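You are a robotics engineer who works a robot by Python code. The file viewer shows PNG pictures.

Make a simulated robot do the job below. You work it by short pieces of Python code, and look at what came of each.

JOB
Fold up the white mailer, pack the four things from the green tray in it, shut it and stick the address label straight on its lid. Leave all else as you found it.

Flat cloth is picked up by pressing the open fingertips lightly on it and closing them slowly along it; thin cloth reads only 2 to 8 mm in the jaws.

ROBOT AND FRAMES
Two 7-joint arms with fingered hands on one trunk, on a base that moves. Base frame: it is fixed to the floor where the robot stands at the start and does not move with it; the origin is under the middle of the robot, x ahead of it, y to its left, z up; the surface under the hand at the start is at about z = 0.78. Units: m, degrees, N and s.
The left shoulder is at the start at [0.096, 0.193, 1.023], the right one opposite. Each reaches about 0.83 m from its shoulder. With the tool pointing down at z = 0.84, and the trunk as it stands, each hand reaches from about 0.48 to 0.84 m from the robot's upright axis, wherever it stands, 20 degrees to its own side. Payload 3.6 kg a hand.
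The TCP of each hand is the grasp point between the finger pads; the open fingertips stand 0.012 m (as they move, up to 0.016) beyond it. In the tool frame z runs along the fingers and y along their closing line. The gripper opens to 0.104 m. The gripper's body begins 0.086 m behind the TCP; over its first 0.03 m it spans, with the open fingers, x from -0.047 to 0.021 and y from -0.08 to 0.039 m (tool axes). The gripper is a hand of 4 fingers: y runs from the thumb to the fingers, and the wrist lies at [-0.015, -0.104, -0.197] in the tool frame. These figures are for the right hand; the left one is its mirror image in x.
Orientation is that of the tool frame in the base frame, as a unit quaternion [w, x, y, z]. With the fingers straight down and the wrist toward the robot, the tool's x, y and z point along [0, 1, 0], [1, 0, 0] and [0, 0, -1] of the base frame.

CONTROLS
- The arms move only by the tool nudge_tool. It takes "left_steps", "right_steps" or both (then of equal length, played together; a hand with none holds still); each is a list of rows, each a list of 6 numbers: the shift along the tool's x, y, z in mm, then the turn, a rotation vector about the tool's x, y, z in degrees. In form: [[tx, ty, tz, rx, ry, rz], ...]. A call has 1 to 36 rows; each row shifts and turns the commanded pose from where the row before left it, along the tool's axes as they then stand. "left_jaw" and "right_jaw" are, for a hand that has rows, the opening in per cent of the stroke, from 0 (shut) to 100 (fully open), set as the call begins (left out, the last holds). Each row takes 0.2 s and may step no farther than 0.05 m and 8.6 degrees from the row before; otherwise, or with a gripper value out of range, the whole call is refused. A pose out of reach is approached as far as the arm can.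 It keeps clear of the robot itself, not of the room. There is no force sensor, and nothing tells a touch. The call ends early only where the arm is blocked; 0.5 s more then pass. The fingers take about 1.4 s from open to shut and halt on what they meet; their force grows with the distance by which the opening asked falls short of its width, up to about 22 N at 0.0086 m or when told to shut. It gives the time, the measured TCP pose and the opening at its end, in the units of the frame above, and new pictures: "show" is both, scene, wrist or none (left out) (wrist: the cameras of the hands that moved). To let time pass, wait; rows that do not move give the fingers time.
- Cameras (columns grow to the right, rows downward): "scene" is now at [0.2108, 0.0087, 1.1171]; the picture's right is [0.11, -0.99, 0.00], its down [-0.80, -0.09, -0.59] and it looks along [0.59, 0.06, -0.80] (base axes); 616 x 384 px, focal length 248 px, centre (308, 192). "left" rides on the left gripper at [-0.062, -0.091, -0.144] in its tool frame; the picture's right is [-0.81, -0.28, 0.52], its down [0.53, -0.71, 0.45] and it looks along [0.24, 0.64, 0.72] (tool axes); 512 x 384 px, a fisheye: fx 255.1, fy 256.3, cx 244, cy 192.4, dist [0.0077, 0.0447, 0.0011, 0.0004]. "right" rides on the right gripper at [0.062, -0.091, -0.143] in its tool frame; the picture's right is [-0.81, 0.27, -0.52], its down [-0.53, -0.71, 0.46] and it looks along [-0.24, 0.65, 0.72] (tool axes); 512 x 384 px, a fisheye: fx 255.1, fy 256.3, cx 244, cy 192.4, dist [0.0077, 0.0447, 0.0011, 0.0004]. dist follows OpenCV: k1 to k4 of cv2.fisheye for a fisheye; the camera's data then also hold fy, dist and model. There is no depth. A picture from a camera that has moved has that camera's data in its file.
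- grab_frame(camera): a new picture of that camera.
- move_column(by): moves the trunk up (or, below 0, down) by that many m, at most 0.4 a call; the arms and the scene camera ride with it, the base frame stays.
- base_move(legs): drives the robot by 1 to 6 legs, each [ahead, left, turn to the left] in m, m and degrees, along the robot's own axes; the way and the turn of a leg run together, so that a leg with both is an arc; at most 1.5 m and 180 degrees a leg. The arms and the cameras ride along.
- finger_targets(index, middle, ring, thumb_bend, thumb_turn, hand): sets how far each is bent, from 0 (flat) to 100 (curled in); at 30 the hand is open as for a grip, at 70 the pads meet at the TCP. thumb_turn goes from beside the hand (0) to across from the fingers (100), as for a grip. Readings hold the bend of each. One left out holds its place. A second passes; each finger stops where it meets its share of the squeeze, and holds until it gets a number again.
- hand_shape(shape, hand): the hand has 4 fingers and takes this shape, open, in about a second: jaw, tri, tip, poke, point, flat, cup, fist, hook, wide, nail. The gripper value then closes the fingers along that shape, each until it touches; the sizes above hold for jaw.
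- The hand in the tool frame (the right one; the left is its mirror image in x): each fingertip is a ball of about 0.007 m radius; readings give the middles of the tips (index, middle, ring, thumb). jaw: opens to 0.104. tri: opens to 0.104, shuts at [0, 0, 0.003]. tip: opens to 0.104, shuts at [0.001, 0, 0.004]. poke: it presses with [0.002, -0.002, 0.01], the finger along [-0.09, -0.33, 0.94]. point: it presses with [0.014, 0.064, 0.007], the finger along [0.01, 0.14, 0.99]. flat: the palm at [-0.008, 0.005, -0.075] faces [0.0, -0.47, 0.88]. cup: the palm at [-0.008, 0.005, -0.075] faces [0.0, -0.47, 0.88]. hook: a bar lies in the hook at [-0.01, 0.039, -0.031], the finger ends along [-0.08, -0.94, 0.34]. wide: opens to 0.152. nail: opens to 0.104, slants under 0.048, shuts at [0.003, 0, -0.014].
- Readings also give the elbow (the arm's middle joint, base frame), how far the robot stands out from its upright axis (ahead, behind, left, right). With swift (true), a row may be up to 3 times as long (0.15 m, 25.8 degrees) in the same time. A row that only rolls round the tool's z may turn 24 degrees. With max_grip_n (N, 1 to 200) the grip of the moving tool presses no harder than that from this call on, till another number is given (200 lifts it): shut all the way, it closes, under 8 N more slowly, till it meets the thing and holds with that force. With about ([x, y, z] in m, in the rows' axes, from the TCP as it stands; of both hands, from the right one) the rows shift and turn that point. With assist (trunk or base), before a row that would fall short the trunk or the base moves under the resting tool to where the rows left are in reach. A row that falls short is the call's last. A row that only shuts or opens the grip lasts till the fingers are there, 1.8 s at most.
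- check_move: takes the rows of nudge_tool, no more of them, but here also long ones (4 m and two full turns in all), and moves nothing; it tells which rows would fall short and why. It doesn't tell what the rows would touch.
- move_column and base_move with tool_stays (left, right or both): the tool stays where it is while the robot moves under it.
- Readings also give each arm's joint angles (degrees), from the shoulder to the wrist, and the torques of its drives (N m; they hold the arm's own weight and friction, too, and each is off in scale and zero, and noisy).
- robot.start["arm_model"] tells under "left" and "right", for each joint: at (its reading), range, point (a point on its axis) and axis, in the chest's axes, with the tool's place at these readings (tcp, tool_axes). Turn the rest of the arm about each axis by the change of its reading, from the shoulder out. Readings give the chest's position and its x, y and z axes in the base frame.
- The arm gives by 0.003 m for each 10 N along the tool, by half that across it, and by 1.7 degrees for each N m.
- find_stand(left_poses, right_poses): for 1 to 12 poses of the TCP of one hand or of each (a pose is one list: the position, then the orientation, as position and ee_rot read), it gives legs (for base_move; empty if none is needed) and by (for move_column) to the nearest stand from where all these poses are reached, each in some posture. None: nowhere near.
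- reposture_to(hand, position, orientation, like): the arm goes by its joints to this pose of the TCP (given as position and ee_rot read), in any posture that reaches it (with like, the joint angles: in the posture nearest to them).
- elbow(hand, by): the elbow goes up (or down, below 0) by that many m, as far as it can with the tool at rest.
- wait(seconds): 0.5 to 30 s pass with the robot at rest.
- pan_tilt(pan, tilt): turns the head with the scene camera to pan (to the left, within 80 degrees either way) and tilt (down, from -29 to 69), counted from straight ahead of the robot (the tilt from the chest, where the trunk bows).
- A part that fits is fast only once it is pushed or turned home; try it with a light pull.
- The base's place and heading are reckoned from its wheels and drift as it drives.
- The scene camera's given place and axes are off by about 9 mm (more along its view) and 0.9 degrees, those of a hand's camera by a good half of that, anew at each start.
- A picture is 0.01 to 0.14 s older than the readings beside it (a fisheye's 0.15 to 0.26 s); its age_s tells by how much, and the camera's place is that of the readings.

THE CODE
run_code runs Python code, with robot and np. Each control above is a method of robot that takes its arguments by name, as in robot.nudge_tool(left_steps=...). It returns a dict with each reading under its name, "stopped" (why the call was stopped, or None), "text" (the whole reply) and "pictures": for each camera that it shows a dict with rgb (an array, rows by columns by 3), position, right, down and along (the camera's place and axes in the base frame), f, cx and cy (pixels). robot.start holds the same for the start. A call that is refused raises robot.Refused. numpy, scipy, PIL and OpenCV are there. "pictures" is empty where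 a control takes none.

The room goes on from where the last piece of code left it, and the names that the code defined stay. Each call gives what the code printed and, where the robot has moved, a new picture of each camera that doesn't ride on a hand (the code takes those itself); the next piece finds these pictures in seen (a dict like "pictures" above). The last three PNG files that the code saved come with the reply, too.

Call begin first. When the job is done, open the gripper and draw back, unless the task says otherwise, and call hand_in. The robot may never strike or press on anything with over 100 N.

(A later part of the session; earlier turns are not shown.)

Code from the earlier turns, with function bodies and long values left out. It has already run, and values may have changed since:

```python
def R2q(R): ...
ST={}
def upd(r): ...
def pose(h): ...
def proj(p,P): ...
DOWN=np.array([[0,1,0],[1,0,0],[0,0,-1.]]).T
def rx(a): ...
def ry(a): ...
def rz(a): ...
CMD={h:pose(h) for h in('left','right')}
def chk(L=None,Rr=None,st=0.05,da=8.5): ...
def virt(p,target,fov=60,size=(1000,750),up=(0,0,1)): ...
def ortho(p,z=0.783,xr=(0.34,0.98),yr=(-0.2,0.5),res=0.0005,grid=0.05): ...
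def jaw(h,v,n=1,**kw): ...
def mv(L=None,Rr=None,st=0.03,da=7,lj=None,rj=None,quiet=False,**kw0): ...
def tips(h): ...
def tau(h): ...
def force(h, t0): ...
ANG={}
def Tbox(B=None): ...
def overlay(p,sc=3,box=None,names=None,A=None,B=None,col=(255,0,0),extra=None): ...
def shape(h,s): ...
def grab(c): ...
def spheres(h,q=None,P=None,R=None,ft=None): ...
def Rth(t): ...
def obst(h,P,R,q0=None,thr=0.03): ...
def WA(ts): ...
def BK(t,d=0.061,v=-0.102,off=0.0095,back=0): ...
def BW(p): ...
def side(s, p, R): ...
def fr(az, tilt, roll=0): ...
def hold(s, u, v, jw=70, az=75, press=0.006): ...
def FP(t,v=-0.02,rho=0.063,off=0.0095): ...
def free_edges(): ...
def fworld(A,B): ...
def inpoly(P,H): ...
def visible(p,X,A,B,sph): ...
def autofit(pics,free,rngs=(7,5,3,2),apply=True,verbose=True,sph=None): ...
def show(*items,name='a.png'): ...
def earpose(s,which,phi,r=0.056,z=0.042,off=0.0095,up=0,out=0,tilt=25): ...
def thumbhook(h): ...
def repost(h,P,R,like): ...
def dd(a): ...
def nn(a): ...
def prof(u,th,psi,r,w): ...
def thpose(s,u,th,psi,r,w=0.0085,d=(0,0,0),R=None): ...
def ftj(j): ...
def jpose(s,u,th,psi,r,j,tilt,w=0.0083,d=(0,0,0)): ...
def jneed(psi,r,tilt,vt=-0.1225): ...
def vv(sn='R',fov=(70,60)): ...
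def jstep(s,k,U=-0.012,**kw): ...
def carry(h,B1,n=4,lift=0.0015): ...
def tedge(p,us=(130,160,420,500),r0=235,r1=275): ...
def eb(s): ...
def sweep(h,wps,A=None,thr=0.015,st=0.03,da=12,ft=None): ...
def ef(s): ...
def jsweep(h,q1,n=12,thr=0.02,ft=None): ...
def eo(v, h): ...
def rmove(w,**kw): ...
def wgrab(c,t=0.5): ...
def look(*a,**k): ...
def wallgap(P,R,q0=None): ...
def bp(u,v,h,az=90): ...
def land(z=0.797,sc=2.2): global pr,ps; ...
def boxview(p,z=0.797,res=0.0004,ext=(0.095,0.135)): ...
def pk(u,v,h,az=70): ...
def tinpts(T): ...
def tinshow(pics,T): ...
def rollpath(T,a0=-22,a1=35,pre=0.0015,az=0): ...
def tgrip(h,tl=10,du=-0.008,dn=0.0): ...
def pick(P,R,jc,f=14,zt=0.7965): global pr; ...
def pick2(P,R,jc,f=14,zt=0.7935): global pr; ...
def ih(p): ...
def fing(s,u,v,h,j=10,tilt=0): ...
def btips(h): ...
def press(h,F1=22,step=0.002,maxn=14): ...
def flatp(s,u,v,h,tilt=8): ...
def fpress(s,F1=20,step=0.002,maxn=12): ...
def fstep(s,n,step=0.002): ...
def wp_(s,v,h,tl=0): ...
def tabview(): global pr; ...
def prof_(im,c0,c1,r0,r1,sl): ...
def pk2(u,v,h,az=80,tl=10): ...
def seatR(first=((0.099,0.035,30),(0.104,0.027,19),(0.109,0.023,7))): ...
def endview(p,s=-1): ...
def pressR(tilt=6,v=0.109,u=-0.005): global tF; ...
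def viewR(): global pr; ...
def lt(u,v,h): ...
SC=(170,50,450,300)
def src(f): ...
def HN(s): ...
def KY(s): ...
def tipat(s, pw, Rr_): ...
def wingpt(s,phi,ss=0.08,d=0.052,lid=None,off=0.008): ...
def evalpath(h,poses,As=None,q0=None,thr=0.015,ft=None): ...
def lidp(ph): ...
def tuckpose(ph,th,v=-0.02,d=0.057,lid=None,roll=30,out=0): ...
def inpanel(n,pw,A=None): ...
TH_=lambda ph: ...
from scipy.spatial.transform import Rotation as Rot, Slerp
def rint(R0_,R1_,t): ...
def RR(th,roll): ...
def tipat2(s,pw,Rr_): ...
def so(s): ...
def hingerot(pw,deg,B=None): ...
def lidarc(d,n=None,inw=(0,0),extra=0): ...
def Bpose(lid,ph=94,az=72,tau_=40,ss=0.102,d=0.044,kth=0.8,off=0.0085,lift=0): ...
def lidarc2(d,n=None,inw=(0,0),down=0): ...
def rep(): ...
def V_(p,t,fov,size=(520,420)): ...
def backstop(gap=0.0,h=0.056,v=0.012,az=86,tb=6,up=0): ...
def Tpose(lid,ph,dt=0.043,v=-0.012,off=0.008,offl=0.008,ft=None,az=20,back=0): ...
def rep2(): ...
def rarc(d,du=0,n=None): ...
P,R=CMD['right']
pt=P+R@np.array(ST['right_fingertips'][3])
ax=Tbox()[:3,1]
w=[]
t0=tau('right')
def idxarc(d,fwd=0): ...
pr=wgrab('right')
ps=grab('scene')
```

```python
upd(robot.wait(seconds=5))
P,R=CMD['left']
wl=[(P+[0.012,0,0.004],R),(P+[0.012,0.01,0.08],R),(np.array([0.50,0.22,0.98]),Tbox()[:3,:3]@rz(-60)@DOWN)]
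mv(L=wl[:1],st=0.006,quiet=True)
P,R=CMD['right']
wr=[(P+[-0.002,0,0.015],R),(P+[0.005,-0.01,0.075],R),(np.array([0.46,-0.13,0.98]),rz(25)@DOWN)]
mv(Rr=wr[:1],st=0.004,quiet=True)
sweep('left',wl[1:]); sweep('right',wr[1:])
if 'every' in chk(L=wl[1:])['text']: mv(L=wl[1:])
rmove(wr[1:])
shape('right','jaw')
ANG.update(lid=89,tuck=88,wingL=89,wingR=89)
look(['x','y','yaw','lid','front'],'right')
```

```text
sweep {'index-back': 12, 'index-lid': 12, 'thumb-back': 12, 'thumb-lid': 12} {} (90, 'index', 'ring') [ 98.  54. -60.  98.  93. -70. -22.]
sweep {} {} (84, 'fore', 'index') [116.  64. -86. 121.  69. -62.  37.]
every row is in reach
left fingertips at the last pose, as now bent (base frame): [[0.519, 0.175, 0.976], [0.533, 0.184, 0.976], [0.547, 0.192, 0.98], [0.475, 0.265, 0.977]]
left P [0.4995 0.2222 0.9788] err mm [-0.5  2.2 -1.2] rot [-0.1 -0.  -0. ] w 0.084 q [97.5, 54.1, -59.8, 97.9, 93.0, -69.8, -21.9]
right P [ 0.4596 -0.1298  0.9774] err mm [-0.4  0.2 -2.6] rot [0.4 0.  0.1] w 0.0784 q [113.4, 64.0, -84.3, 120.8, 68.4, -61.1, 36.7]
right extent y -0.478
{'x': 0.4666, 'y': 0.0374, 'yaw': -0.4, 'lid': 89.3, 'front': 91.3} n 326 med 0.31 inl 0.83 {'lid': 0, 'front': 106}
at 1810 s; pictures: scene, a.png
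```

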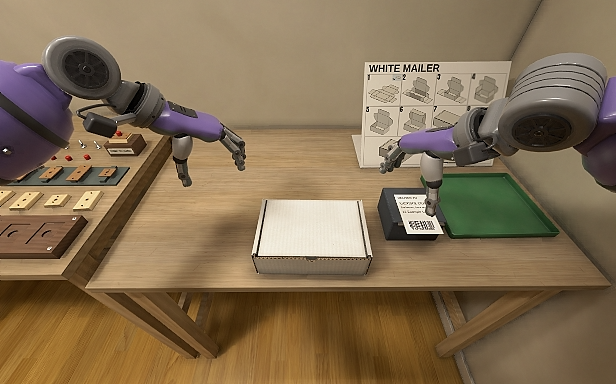

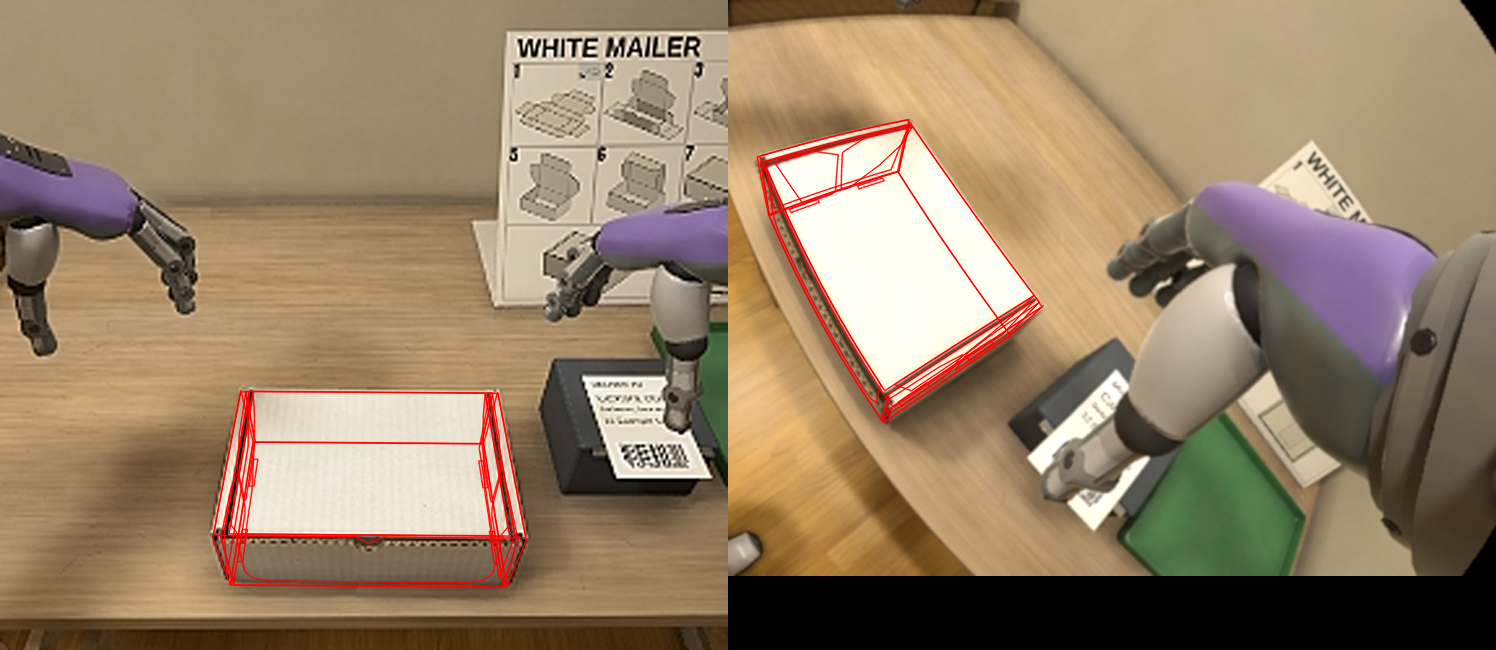

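```python
ANG['front']=86.5
P,R=CMD['right']
rmove([(np.array([0.40,-0.22,1.02]),rz(10)@DOWN)]) if False else None
def VW(p,t,fov,size=(700,520)):
    a=virt(p,np.array(t),fov=fov,size=size); return a['rgb'] if isinstance(a,dict) else a
show(V_(ps,[0,0,0.06],36,(760,520)),VW(pr,[0.51,-0.19,0.85],50),name='c.png')
```

```text
at 1810 s; pictures: c.png
```

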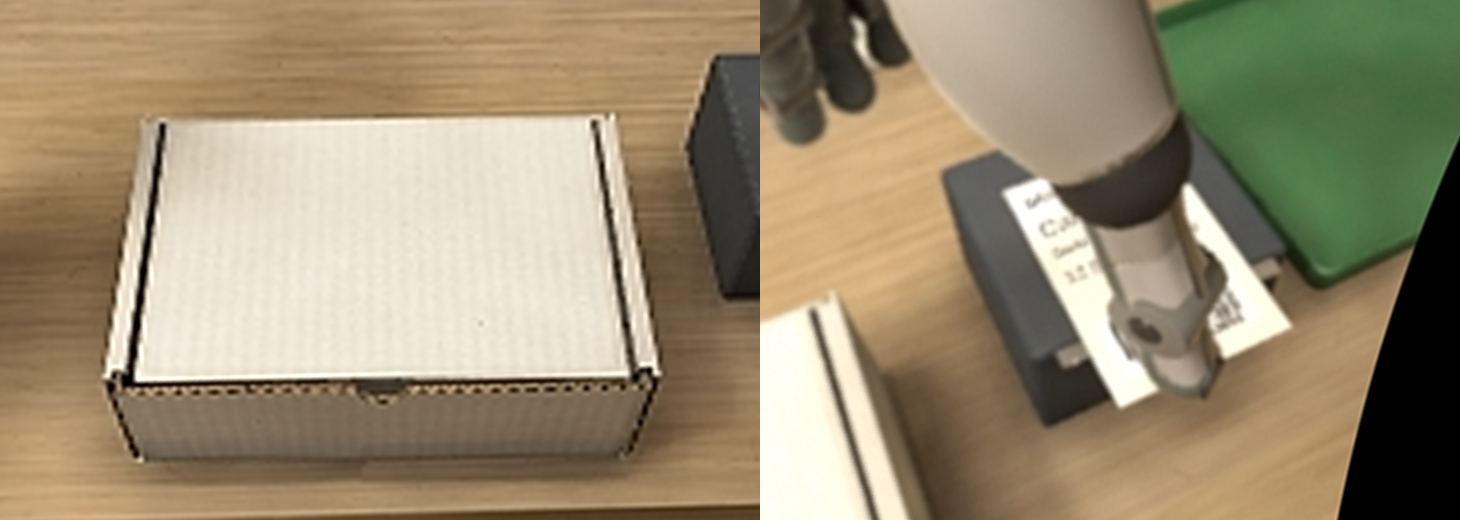

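```python
shape('right','tri'); jaw('right',30)
print(ST['right_fingertips'])
def lpose(p,th,roll=0,az=0): return (np.array(p,float),rz(az)@ry(-th)@rx(roll)@DOWN)
for th in (55,65,75):
    print('th',th)
    qs=evalpath('right',[lpose([0.41,-0.196,0.875],th),lpose([0.458,-0.196,0.856],th),lpose([0.44,-0.1,0.90],th),lpose([0.42,0.017,0.874],th)],thr=0.02,q0=[60,50,-60,125,-30,-50,90])
print(robot.find_stand(right_poses=[list(p)+list(R2q(R)) for p,R in [lpose([0.41,-0.196,0.875],65),lpose([0.458,-0.196,0.856],65),lpose([0.42,0.017,0.874],65),lpose([0.36,0.017,0.89],65)]])['text'])
```

```text
[[0.0074, 0.0222, 0.0036], [-0.0086, 0.0214, 0.0033], [-0.025, -0.0069, -0.055], [-0.0002, -0.0216, 0.0026]]
th 55
0 [ 31  69 -58 127 -68 -64 117] 0.0001 {} {}
1 [ 36  62 -57 117 -67 -58 117] 0.0001 {} {'index-block': 2, 'middle-block': 2, 'ring-block': 12, 'thumb-block': -9}
2 [ 39  50 -59 129 -59 -66  93] 0.0 {} {}
3 [ 40  28 -68 120 -68 -72  83] 0.0 {('thumb', 'front'): -6, ('thumb', 'lid'): -8, ('thumb', 'tuck'): 3} {}
th 65
0 [ 28  64 -58 120 -84 -68 124] 0.0 {} {}
1 [ 34  58 -57 110 -83 -62 127] 0.0001 {} {'index-block': 5, 'middle-block': 4, 'ring-block': 10, 'thumb-block': -9}
2 [ 35  48 -59 122 -77 -65 103] 0.0 {} {}
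3 [ 36  27 -66 113 -85 -68  94] 0.0001 {('thumb', 'front'): -9, ('thumb', 'lid'): -6, ('thumb', 'tuck'): -1} {}
th 75
0 [ 28  58 -58 111 -96 -74 132] 0.0001 {} {}
1 [ 34  53 -57 101 -96 -69 136] 0.0001 {} {'index-block': 7, 'middle-block': 6, 'ring-block': 9, 'thumb-block': -9}
2 [ 34  44 -58 114 -93 -67 114] 0.0002 {('thumb', 'sideR'): 17, ('thumb', 'topR'): 17} {}
3 [  35   25  -65  104 -100  -69  106] 0.0001 {('thumb', 'front'): -5, ('thumb', 'lid'): -6, ('thumb', 'tuck'): -6} {}
legs: []
by: 0.0
at 1816 s; pictures: scene
```

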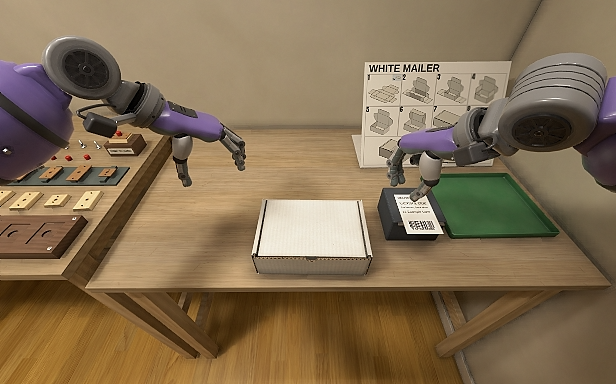

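```python
wr=[lpose([0.52,-0.17,0.98],15,az=10),lpose([0.54,-0.22,0.96],40,az=-5)]
o,ob=sweep('right',wr); qs=evalpath('right',wr)
print([wallgap(P_,R_,q)[0] for (P_,R_),q in zip(wr,qs)])
if not o and not ob and rmove(wr):
    pass
pr=wgrab('right')
show(overlay(pr,sc=1.4,names=[]),VW(pr,[0.78,-0.27,0.85],55,(800,540)),name='c.png')
```

```text
sweep {} {} (285, 'index', 'index') [ 89.  70. -82. 123. -11. -58.  95.]
0 [108  67 -84 120  44 -54  56] 0.0 {} {}
1 [ 89  70 -82 123 -11 -58  95] 0.0 {} {}
[np.float64(-0.482), np.float64(-0.489)]
right P [ 0.5408 -0.2203  0.9581] err mm [ 0.8 -0.3 -1.9] rot [ 0.1  0.2 -0.2] w 0.0293 q [88.8, 69.8, -82.3, 122.9, -10.5, -57.8, 94.9]
right extent y -0.494
at 1819 s; pictures: scene, c.png
```

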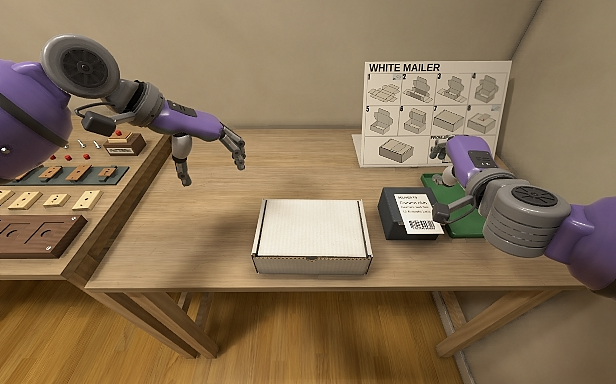

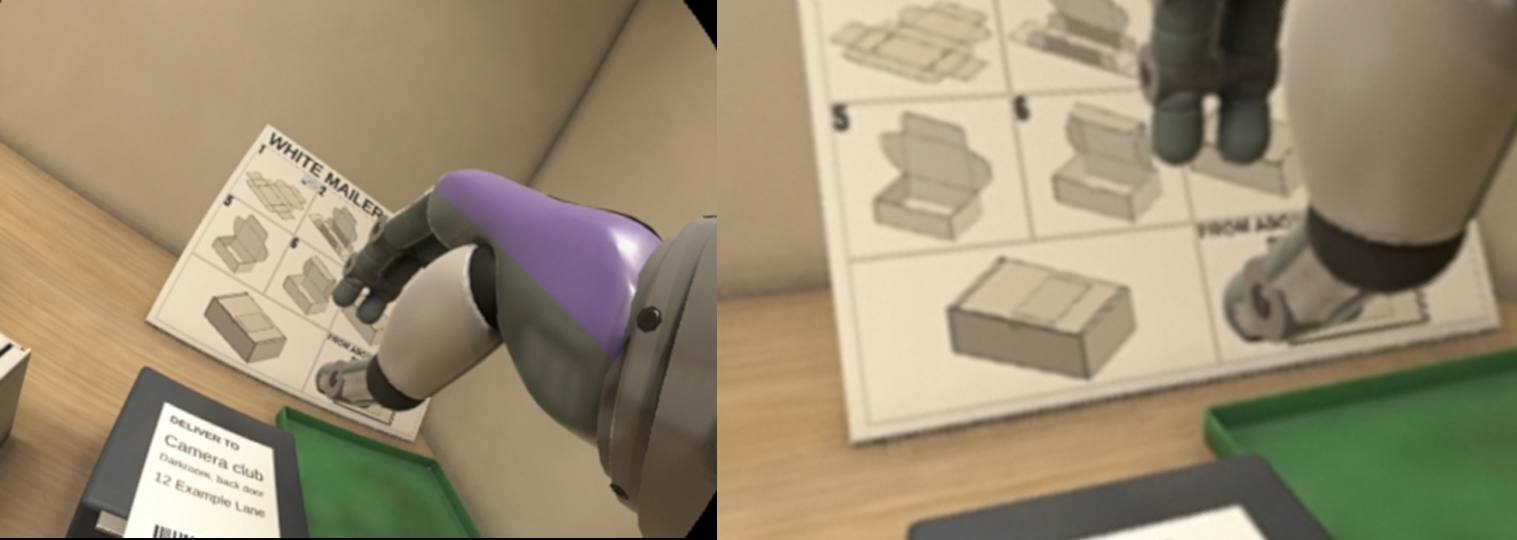

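```python
wr=[lpose([0.63,-0.27,0.985],50,az=-10)]
o,ob=sweep('right',wr); qs=evalpath('right',wr)
print([wallgap(P_,R_,q)[0] for (P_,R_),q in zip(wr,qs)])
if not o and not ob: rmove(wr)
pr=wgrab('right')
show(overlay(pr,sc=1.4,names=[]),VW(pr,[0.77,-0.29,0.83],62,(900,540)),name='c.png')
```

```text
sweep {} {} (313, 'index', 'cam') [ 90.  62. -79. 103. -21. -51. 102.]
0 [ 90  62 -79 103 -21 -51 102] 0.0 {} {}
[np.float64(-0.469)]
right P [ 0.6289 -0.2732  0.9828] err mm [-1.1 -3.2 -2.2] rot [-0.   0.  -0.1] w 0.0293 q [88.7, 62.1, -78.6, 102.1, -21.8, -50.3, 102.3]
right extent y -0.475
at 1821 s; pictures: scene, c.png
```

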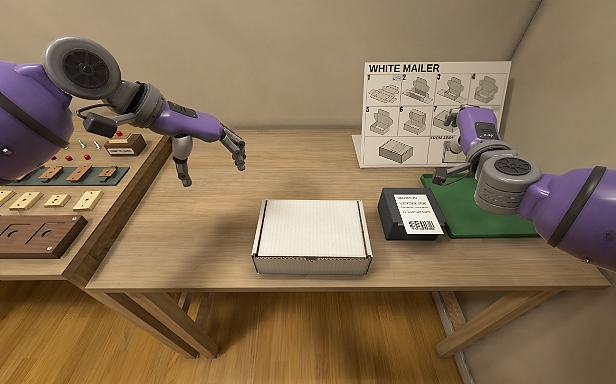

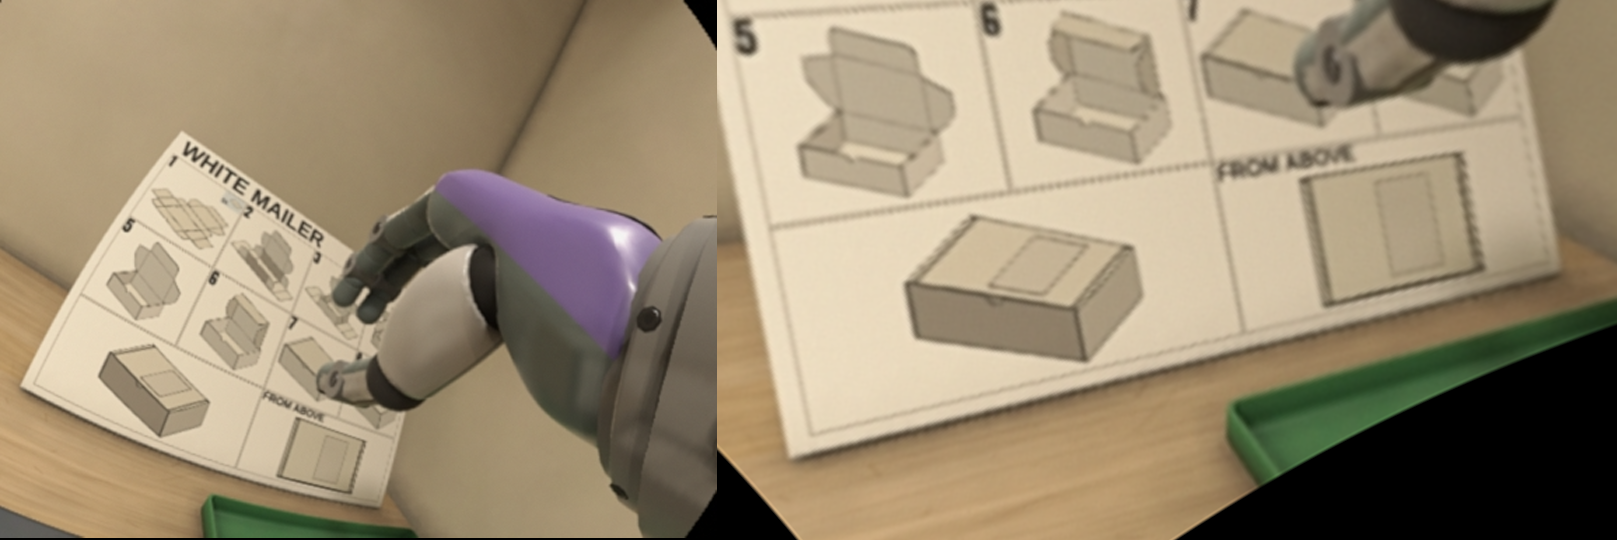

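```python
import cv2
vv=virt(pr,np.array([0.77,-0.29,0.83]),fov=62,size=(2700,1620)); im=vv['rgb'] if isinstance(vv,dict) else vv
q=(np.array([[1301,179],[1461,153],[1484,270],[1324,306]],float)-[717,0])*3
dst=np.array([[60,60],[60+690,60],[60+690,60+456],[60,60+456]],np.float32)
Hh=cv2.getPerspectiveTransform(q.astype(np.float32),dst)
rect=cv2.warpPerspective(im,Hh,(810,576))
g=rect.astype(float).mean(2)
rect2=np.clip((g-90)*2.2,0,255).astype(np.uint8)
show(np.dstack([rect2]*3),name='c.png')
from scipy.signal import find_peaks
px=g[160:420].mean(0); py=g[:,400:560].mean(1)
print(find_peaks(-px,prominence=4)[0],find_peaks(-py,prominence=4)[0])
```

```text
[ 85 354 576 723] [ 59 114 460 510 547]
at 1821 s; pictures: c.png
```

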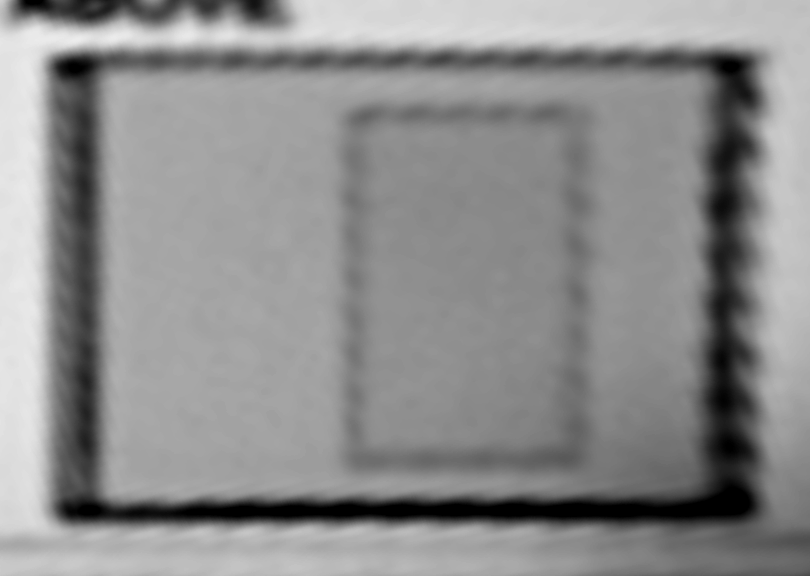

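```python
wr=[lpose([0.52,-0.22,0.95],52),lpose([0.42,-0.20,0.925],58),lpose([0.395,-0.196,0.89],62),lpose([0.395,-0.196,0.872],62)]
o,ob=sweep('right',wr); qs=evalpath('right',wr)
print([wallgap(P_,R_,q)[0] for (P_,R_),q in zip(wr,qs)])
print(chk(Rr=wr)['text'][:200])
```

```text
sweep {} {} (320, 'index', 'cam') [ 57.  69. -94. 123. -76. -81. 125.]
0 [ 77  73 -82 123 -40 -55 112] 0.0 {} {}
1 [ 63  76 -89 133 -63 -73 119] 0.0 {} {}
2 [ 58  71 -93 127 -75 -81 123] 0.0 {} {}
3 [ 57  69 -94 123 -76 -81 125] 0.0 {} {}
[np.float64(-0.495), np.float64(-0.501), np.float64(-0.492), np.float64(-0.487)]
every row is in reach
right fingertips at the last pose, as now bent (base frame): [[0.41, -0.188, 0.888], [0.409, -0.205, 0.887], [0.343, -0.221, 0.889], [0.387, -0.196, 0.847]]
every row is in reach
right fingertips at the last pose, as now bent (base frame): [[0.41, -0.188, 0.888], [0.409, -0.205, 0.887], [0.343, -0.221, 0.889], [0.387, -0.196, 0.847]]
at 1821 s; pictures: scene
```

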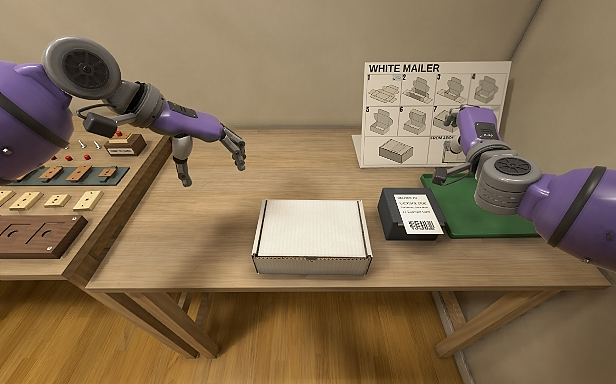

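```python
psL=grab('scene')
rmove(wr[:2]); prA=wgrab('right')
rmove(wr[2:],st=0.015); prB=wgrab('right')
show(ortho(psL,z=0.856,xr=(0.42,0.60),yr=(-0.27,-0.12),res=0.0003,grid=0.01),VW(prA,[0.49,-0.196,0.856],40,(620,600)),VW(prB,[0.47,-0.196,0.856],40,(620,600)),name='c.png')
```

```text
right P [ 0.4216 -0.2008  0.923 ] err mm [ 1.6 -0.8 -2. ] rot [ 0.1 -0.  -0.2] w 0.0292 q [64.8, 75.4, -90.6, 132.1, -62.9, -73.6, 119.4]
right extent y -0.503
right P [ 0.3977 -0.1975  0.8692] err mm [ 2.7 -1.5 -2.8] rot [ 0.2 -0.1 -0.2] w 0.0292 q [56.7, 68.5, -93.7, 122.1, -75.9, -81.4, 125.7]
right extent y -0.489
at 1827 s; pictures: scene, c.png
```

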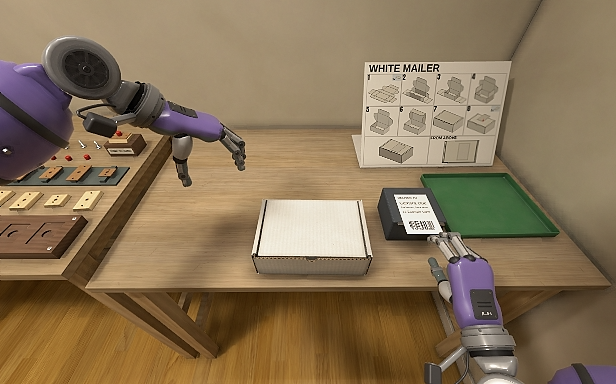

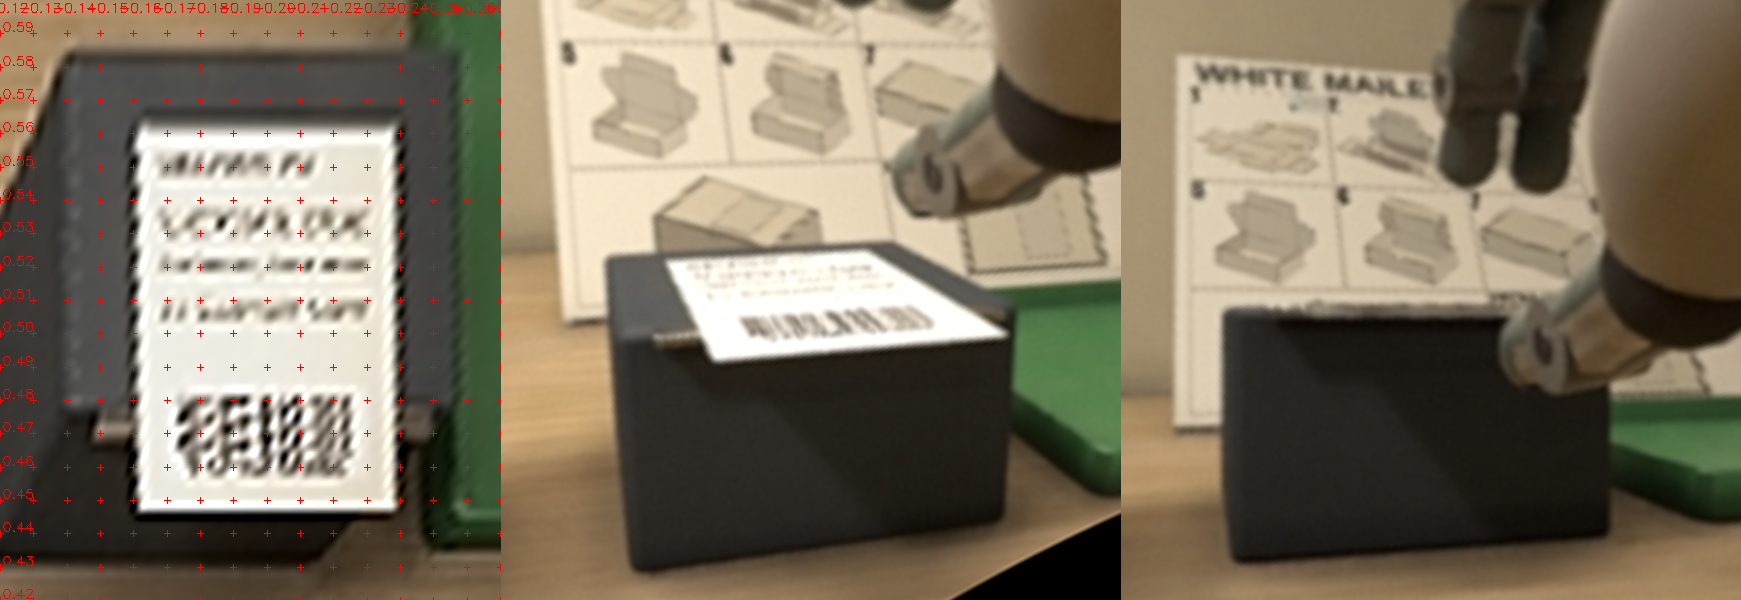

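```python
from scipy.ndimage import map_coordinates, gaussian_filter
from scipy.optimize import least_squares
def labT(x):
    R=rz(x['yaw'])@ry(x['pitch'])@rx(x['roll']); return R,np.array([x['x'],x['y'],x['z']])
def labpts(x,n=14,edges='FBLR'):
    R,c=labT(x); L,W=x['L']/2,x['W']/2; t=np.linspace(-0.9,0.9,n); out=[];nn=[]
    for e in edges:
        if e=='F': p=np.c_[-L+0*t,W*t,0*t]; m=[-1,0,0]
        if e=='B': p=np.c_[L+0*t,W*t,0*t]; m=[1,0,0]
        if e=='L': p=np.c_[L*t,W+0*t,0*t]; m=[0,1,0]
        if e=='R': p=np.c_[L*t,-W+0*t,0*t]; m=[0,-1,0]
        out.append(p@R.T+c); nn.append(np.tile(R@m,(n,1)))
    return np.vstack(out),np.vstack(nn)
def fitlab(pics,x,free,rngs=(4,3,2),edges=None,gmin=6):
    x=dict(x); edges=edges or ['FBLR']*len(pics)
    for rng in rngs:
        obs=[]
        for p,ed in zip(pics,edges):
            X,N=labpts(x,edges=ed); uv=np.array(proj(p,X)); T_=np.cross(N,labT(x)[0][:,2])
            ut=np.array(proj(p,X+0.001*T_))-uv; n=np.c_[ut[:,1],-ut[:,0]]; n/=np.linalg.norm(n,axis=1)[:,None]
            n*=np.sign(((np.array(proj(p,X+0.001*N))-uv)*n).sum(1))[:,None]
            g=gaussian_filter(p['rgb'].astype(float).mean(2),0.6); ts=np.arange(-rng,rng+.01,0.125)
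            S_=uv[:,None,:]+ts[None,:,None]*n[:,None,:]
            I=map_coordinates(g,[S_[...,1],S_[...,0]],order=3,mode='nearest'); G=-np.gradient(I,0.125,axis=1)
            j=G.argmax(1); ok=(G.max(1)>gmin)&(j>0)&(j<len(ts)-1)
            obs.append((p,ed,S_[np.arange(len(j)),j],n,ok))
        def res(v):
            y=dict(x); y.update(zip(free,v)); r=[]
            for p,ed,tg,n,ok in obs: r.append((((np.array(proj(p,labpts(y,edges=ed)[0]))-tg)*n).sum(1))[ok])
            return np.concatenate(r)
        r=least_squares(res,[x[k] for k in free],loss='cauchy',f_scale=0.4,x_scale=[0.001 if k in 'xyzLW' else 1 for k in free]); x.update(zip(free,r.x))
    print({k:round(float(v),4) for k,v in x.items()},'n',len(r.fun),'med',np.median(abs(r.fun)).round(2))
    return x
def drawlab(p,x,fov=40,size=(620,560),tg=None):
    v=virt(p,labT(x)[1] if tg is None else np.array(tg),fov=fov,size=size); im=np.ascontiguousarray(v['rgb'].copy())
    R,c=labT(x); L,W=x['L']/2,x['W']/2
    C=np.array([[-L,-W,0],[-L,W,0],[L,W,0],[L,-W,0]])@R.T+c
    uv=np.array(proj(v,C)); cv2.polylines(im,[np.round(uv*8).astype(np.int32)],True,(255,0,0),1,cv2.LINE_AA,3)
    return im
LB=dict(x=0.5045,y=-0.200,z=0.856,yaw=0,pitch=0,roll=0,L=0.115,W=0.076)
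LB=fitlab([psL,prA],LB,['x','y','z','yaw','L','W'])
show(drawlab(psL,LB,22),drawlab(prA,LB),drawlab(prB,LB),name='c.png')
```

```text
{'x': 0.5058, 'y': -0.1999, 'z': 0.8541, 'yaw': 0.1896, 'pitch': 0.0, 'roll': 0.0, 'L': 0.1159, 'W': 0.0784} n 112 med 0.14
at 1827 s; pictures: c.png
```

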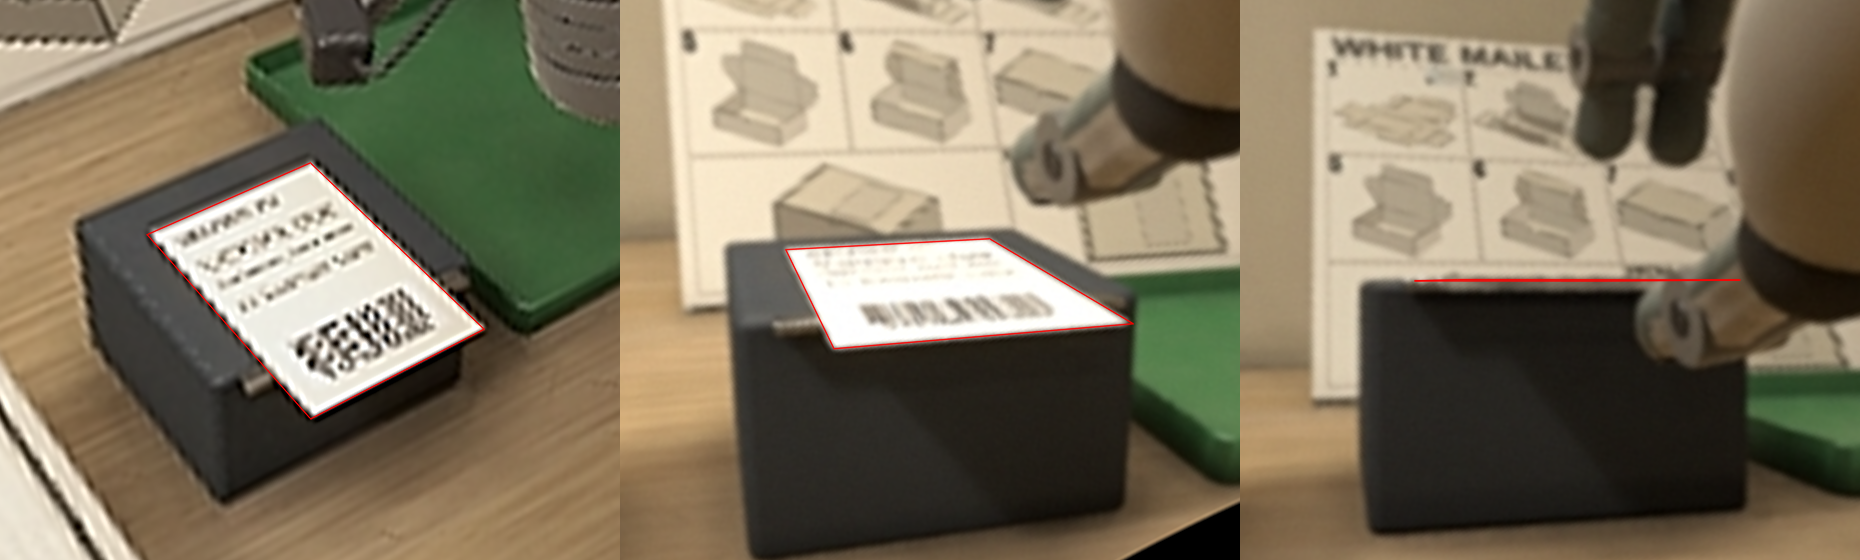

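```python
jaw('right',20,max_grip_n=8); print(ST['right_fingertips'])
PIN=np.array([0,0,0.0035])
def pinpose(p,th,az=0,roll=0):
    R=rz(az)@ry(-th)@rx(roll)@DOWN; return (np.array(p,float)-R@PIN,R)
def fine(h,P,R,n=2,st=0.005):
    key='L' if h=='left' else 'Rr'
    for i in range(n):
        e=P-pose(h)[0]
        if np.abs(e).max()<0.0007: break
        mv(**{key:[(CMD[h][0]+0.85*e,R)]},st=st,quiet=True)
    print('fine err',np.round((pose(h)[0]-P)*1000,1))
wr=[pinpose([0.41,-0.2,0.862],72),pinpose([0.426,-0.2,0.8545],80)]
sweep('right',wr); qs=evalpath('right',wr+[pinpose([0.4565,-0.2,0.854],80)])
rmove(wr,st=0.01,da=4)
fine('right',*wr[-1])
pr=wgrab('right'); ps=grab('scene')
print(tips('right'))
show(drawlab(ps,LB,26,tg=[0.46,-0.2,0.854]),drawlab(pr,LB,50,(800,560),tg=[0.44,-0.2,0.854]),name='c.png')
```

```text
[[0.0075, 0.0173, 0.004], [-0.008, 0.0168, 0.0044], [-0.025, -0.0069, -0.055], [0.0005, -0.0179, 0.0028]]
sweep {} {'index-block': 6, 'middle-block': 6, 'thumb-block': 9} (379, 'index', 'index') [ 55.  57. -93. 100. -90. -92. 137.]
0 [ 55  63 -94 111 -85 -88 132] 0.0001 {} {}
1 [ 55  57 -93 100 -90 -92 137] 0.0001 {} {'index-block': 6, 'middle-block': 6, 'thumb-block': 9}
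2 [ 58  55 -91  96 -88 -89 139] 0.0 {} {'index-block': 1, 'middle-block': 0, 'ring-block': 14, 'thumb-block': -9}
right P [ 0.4233 -0.2013  0.853 ] err mm [ 0.7 -1.3 -2.1] rot [ 0.1 -0.1 -0.4] w 0.0203 q [54.4, 55.9, -91.8, 98.6, -90.5, -92.4, 137.4]
right extent y -0.452
fine err [ 0.5  0.5 -0.4]
[[ 0.4301 -0.1922  0.871 ]
 [ 0.43   -0.2077  0.8714]
 [ 0.3676 -0.2243  0.8573]
 [ 0.4228 -0.199   0.8365]]
at 1831 s; pictures: scene, c.png
```

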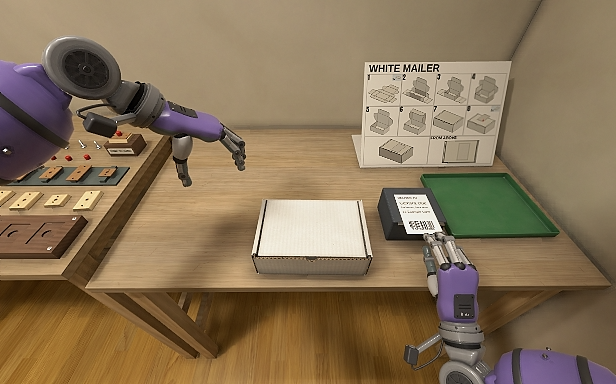

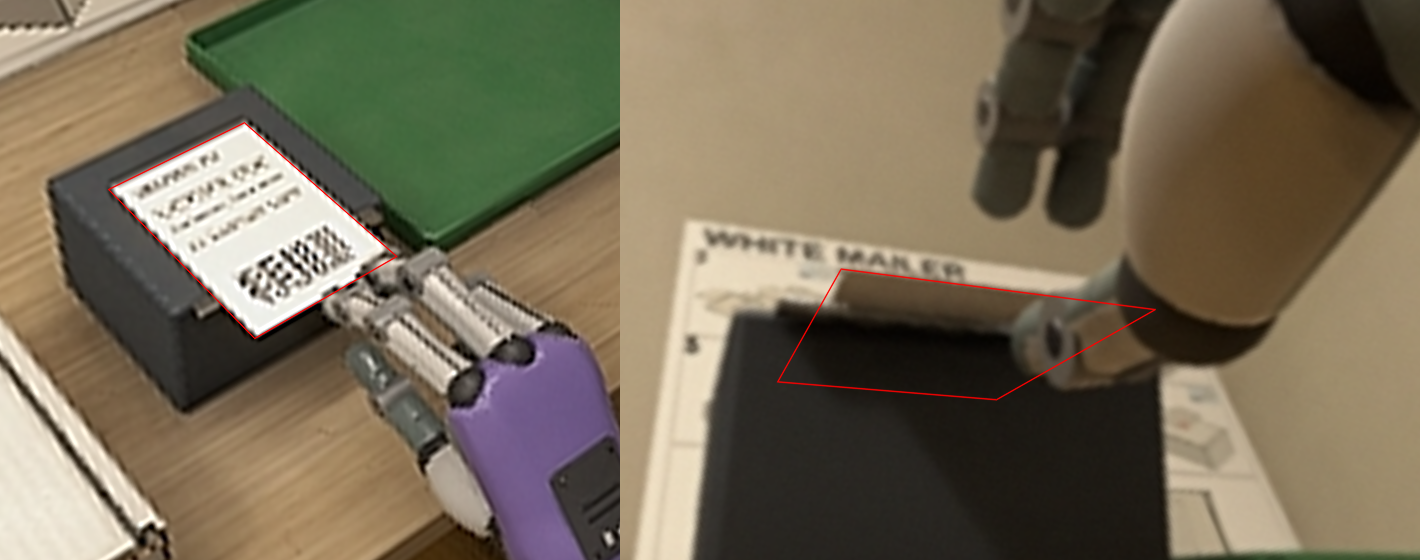

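```python
g=pinpose([0.4572,-0.2,0.8543],80)
mv(Rr=[(CMD['right'][0]+[0.0305,0,0],g[1])],st=0.008,quiet=True)
fine('right',*g)
jaw('right',0,max_grip_n=12)
print(ST['right_width'],ST['right_fingertips'],tips('right'))
pr=wgrab('right'); ps=grab('scene')
show(drawlab(ps,LB,26,tg=[0.48,-0.2,0.854]),drawlab(pr,LB,50,(800,560),tg=[0.44,-0.2,0.854]),name='c.png')
```

```text
fine err [-1.   1.3  0.9]
0.0 [[0.0093, 0.0059, 0.0043], [-0.009, 0.0076, 0.0044], [-0.0244, -0.007, -0.0574], [0.0001, -0.0058, 0.0015]] [[ 0.4586 -0.1895  0.8612]
 [ 0.4589 -0.2079  0.8628]
 [ 0.3954 -0.2227  0.8591]
 [ 0.4538 -0.1987  0.8501]]
at 1835 s; pictures: scene, c.png
```

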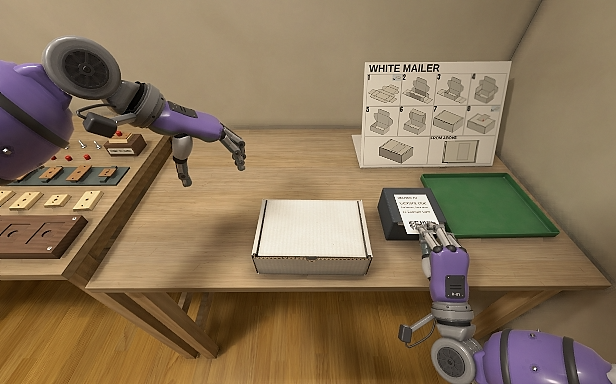

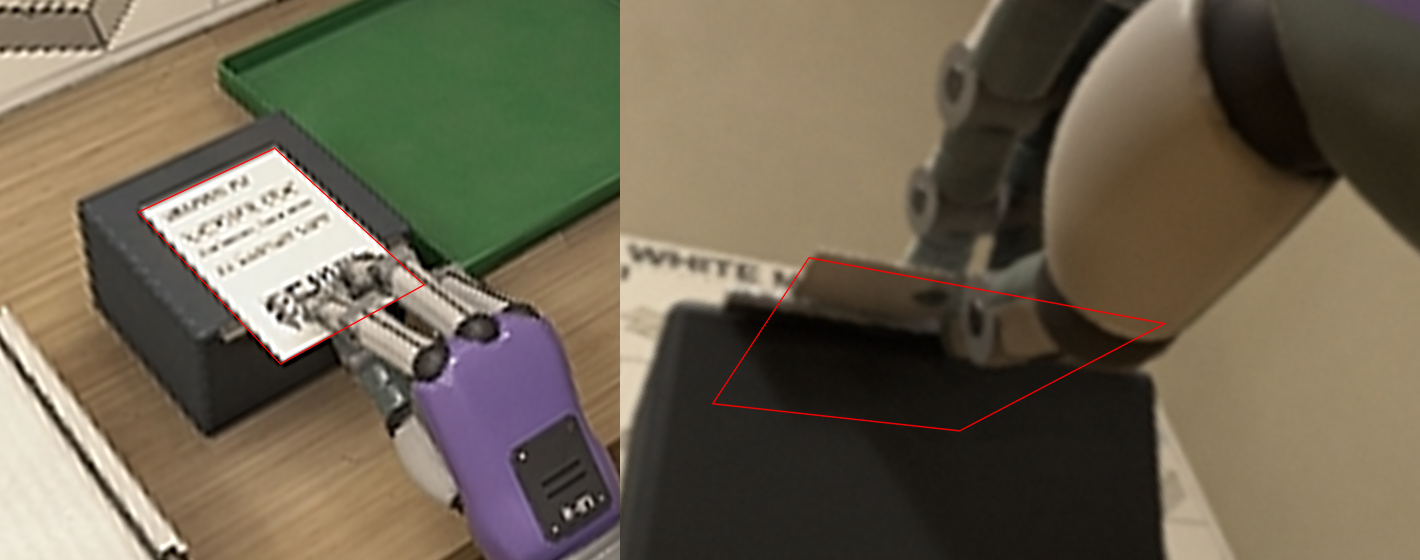

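```python
P,R=CMD['right']; t0=tau('right')
mv(Rr=[(P+[0,0,0.015],R)],st=0.002,quiet=True)
print(np.round(force('right',t0)[:3],1),np.round((pose('right')[0]-CMD['right'][0])*1000,1),ST['right_fingertips'])
pr=wgrab('right'); ps=grab('scene'); pl=grab('left')
show(drawlab(ps,LB,26,tg=[0.48,-0.2,0.854]),drawlab(pr,LB,50,(700,560),tg=[0.44,-0.2,0.854]),drawlab(pl,LB,24,(500,560),tg=[0.48,-0.2,0.854]),name='c.png')
```

```text
[-2.6 -0.7 -1.3] [ 1.   0.3 -2.1] [[0.0094, 0.0054, 0.0039], [-0.0086, 0.0064, 0.0029], [-0.0258, -0.005, -0.0656], [-0.0002, -0.0049, 0.0022]]
at 1837 s; pictures: scene, c.png
```

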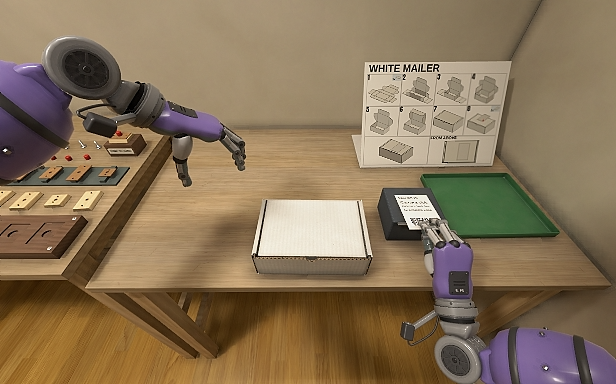

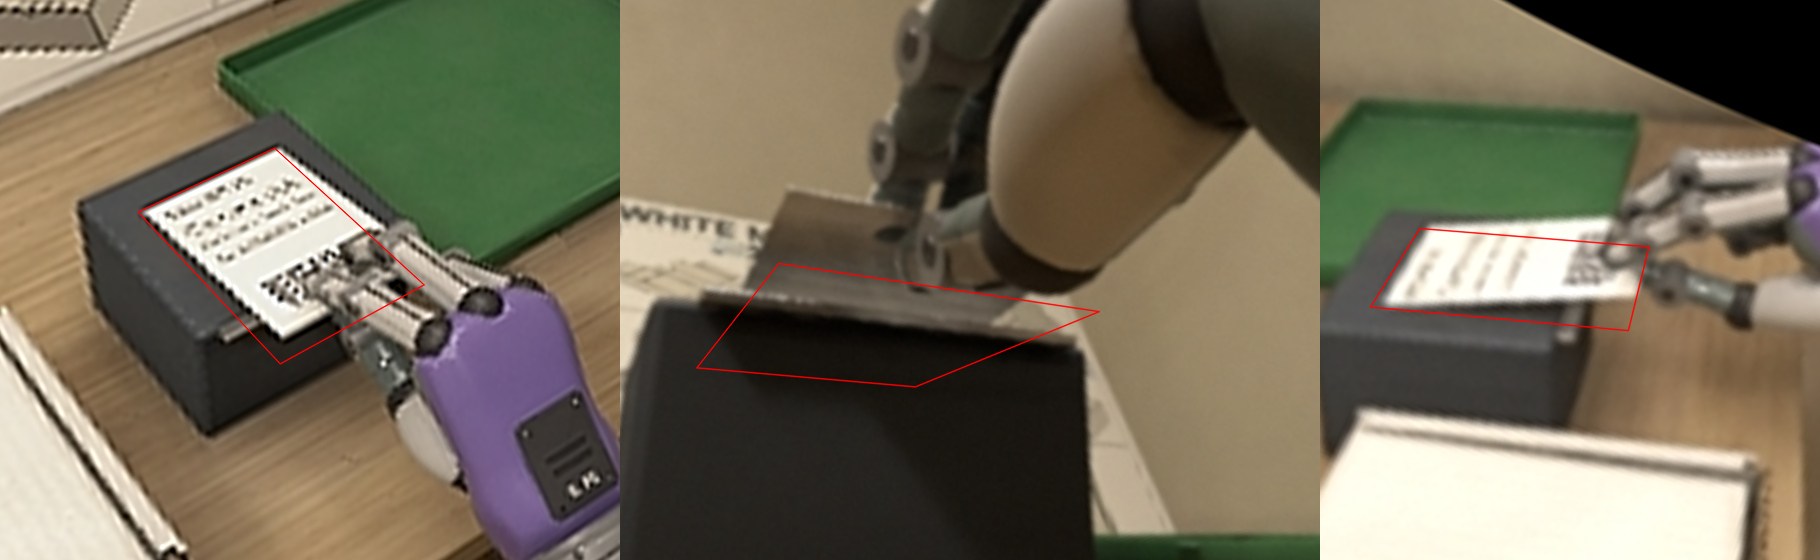

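```python
P,R=CMD['right']
mv(Rr=[(P+[0.002,0,0.015],R),(P+[0.004,0,0.04],R)],st=0.004,quiet=True)
print(np.round(force('right',t0)[:3],1),np.round((pose('right')[0]-CMD['right'][0])*1000,1),ST['right_fingertips'])
pr=wgrab('right'); ps=grab('scene'); pl=grab('left')
show(drawlab(ps,LB,26,tg=[0.48,-0.2,0.87]),drawlab(pr,LB,50,(700,560),tg=[0.46,-0.2,0.88]),drawlab(pl,LB,24,(500,560),tg=[0.49,-0.2,0.87]),name='c.png')
```

```text
[-3.4 -1.1 -1.5] [ 0.9  0.5 -3.7] [[0.0094, 0.0054, 0.0039], [-0.0086, 0.0064, 0.0029], [-0.0258, -0.005, -0.0656], [-0.0002, -0.0049, 0.0022]]
at 1840 s; pictures: scene, c.png
```

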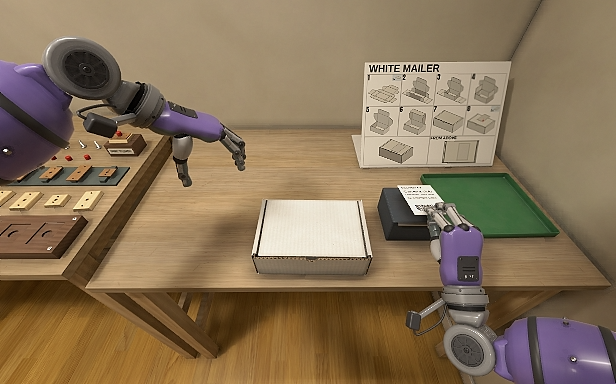

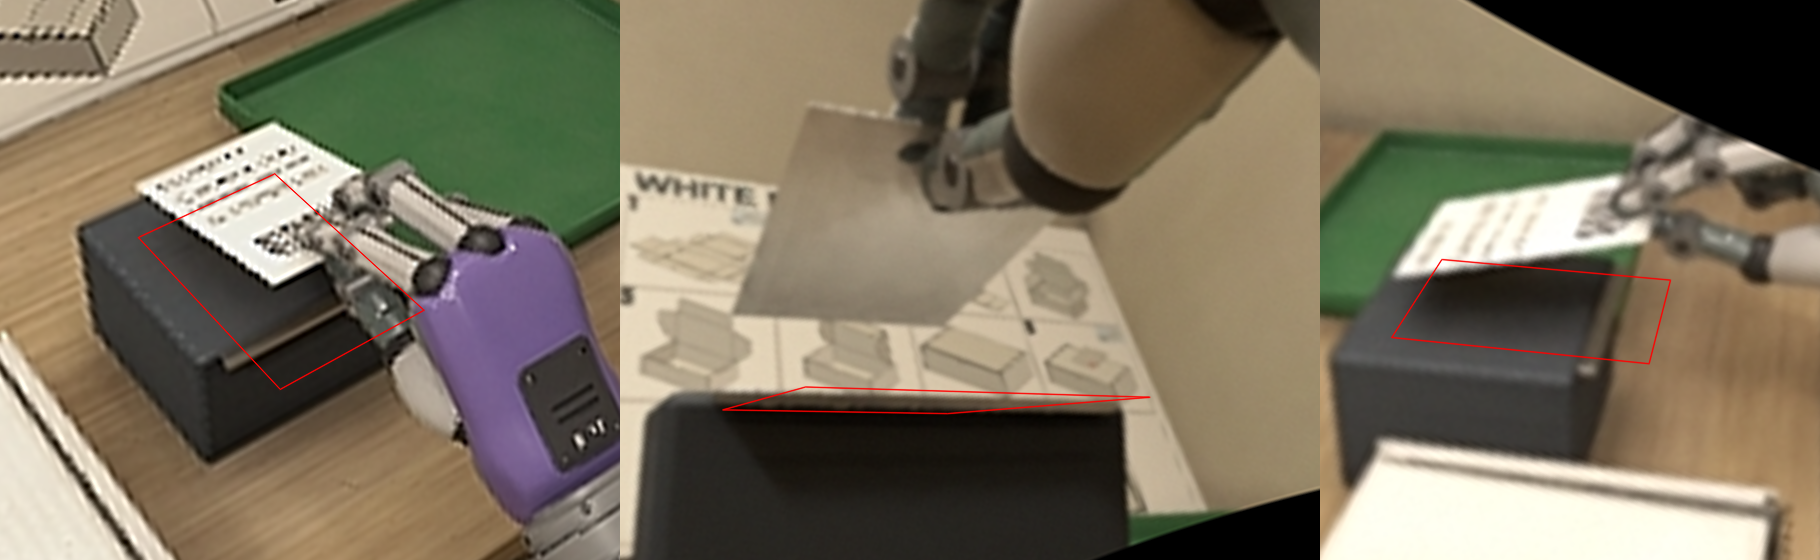

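```python
def fitlab(pics,x,free,rngs=(4,3,2),edges=None,gmin=4,sgn=None,occ=True):
    x=dict(x); edges=edges or ['FBLR']*len(pics); sgn=sgn or [1]*len(pics)
    sp=[s_ for h in ('left','right') for s_ in spheres(h,q=ST[h+'_joint angles'])] if occ else []
    for rng in rngs:
        obs=[]
        for p,ed,sg in zip(pics,edges,sgn):
            X,N=labpts(x,edges=ed); uv=np.array(proj(p,X)); T_=np.cross(N,labT(x)[0][:,2])
            ut=np.array(proj(p,X+0.001*T_))-uv; n=np.c_[ut[:,1],-ut[:,0]]; n/=np.linalg.norm(n,axis=1)[:,None]
            n*=np.sign(((np.array(proj(p,X+0.001*N))-uv)*n).sum(1))[:,None]
            g=gaussian_filter(p['rgb'].astype(float).mean(2),0.6); ts=np.arange(-rng,rng+.01,0.125)
            S_=uv[:,None,:]+ts[None,:,None]*n[:,None,:]
            I=map_coordinates(g,[S_[...,1],S_[...,0]],order=3,mode='nearest'); G=-np.gradient(I,0.125,axis=1)
            G=np.abs(G) if sg==0 else G*sg
            j=G.argmax(1); ok=(G.max(1)>gmin)&(j>0)&(j<len(ts)-1)
            C=np.array(p['position']); D=X-C; Ln=np.linalg.norm(D,axis=1); D=D/Ln[:,None]
            for nm,Xs,r in sp:
                if np.linalg.norm(Xs-C)<r+0.02: continue
                t=D@(Xs-C); dd=np.linalg.norm(C+D*t[:,None]-Xs,axis=1); ok&=~((dd<r+0.004)&(t>0)&(t<Ln+0.03))
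            obs.append((p,ed,S_[np.arange(len(j)),j],n,ok))
        def res(v):
            y=dict(x); y.update(zip(free,v)); r=[]
            for p,ed,tg,n,ok in obs: r.append((((np.array(proj(p,labpts(y,edges=ed)[0]))-tg)*n).sum(1))[ok])
            return np.concatenate(r)
        r=least_squares(res,[x[k] for k in free],loss='cauchy',f_scale=0.5,x_scale=[0.001 if k in ('x','y','z','L','W') else 1 for k in free]); x.update(zip(free,r.x))
    print({k:round(float(v),4) for k,v in x.items()},'n',[int(o[4].sum()) for o in obs],'med',np.median(abs(r.fun)).round(2))
    return x
print(spheres('right',q=ST['right_joint angles'])[0], pose('right')[0])
LB0=dict(LB)
L1_=dict(LB,x=0.5095,y=-0.2,z=0.896,pitch=13,roll=-3,L=0.1155,W=0.0775)
L1_=fitlab([ps,pl,pr],L1_,['x','y','z','yaw','pitch','roll'],rngs=(8,6,4,3,2),sgn=[1,1,0])
show(drawlab(ps,L1_,26),drawlab(pr,L1_,50,(700,560),tg=[0.47,-0.2,0.89]),drawlab(pl,L1_,24,(500,560)),name='c.png')
```

```text
('upper', array([ 0.0579, -0.2226,  1.1273]), 0.06) [ 0.4585 -0.197   0.9098]
{'x': 0.5071, 'y': -0.1993, 'z': 0.8993, 'yaw': -0.3253, 'pitch': 14.0109, 'roll': -1.356, 'L': 0.1155, 'W': 0.0775} n [40, 40, 35] med 0.34
at 1840 s; pictures: c.png
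```

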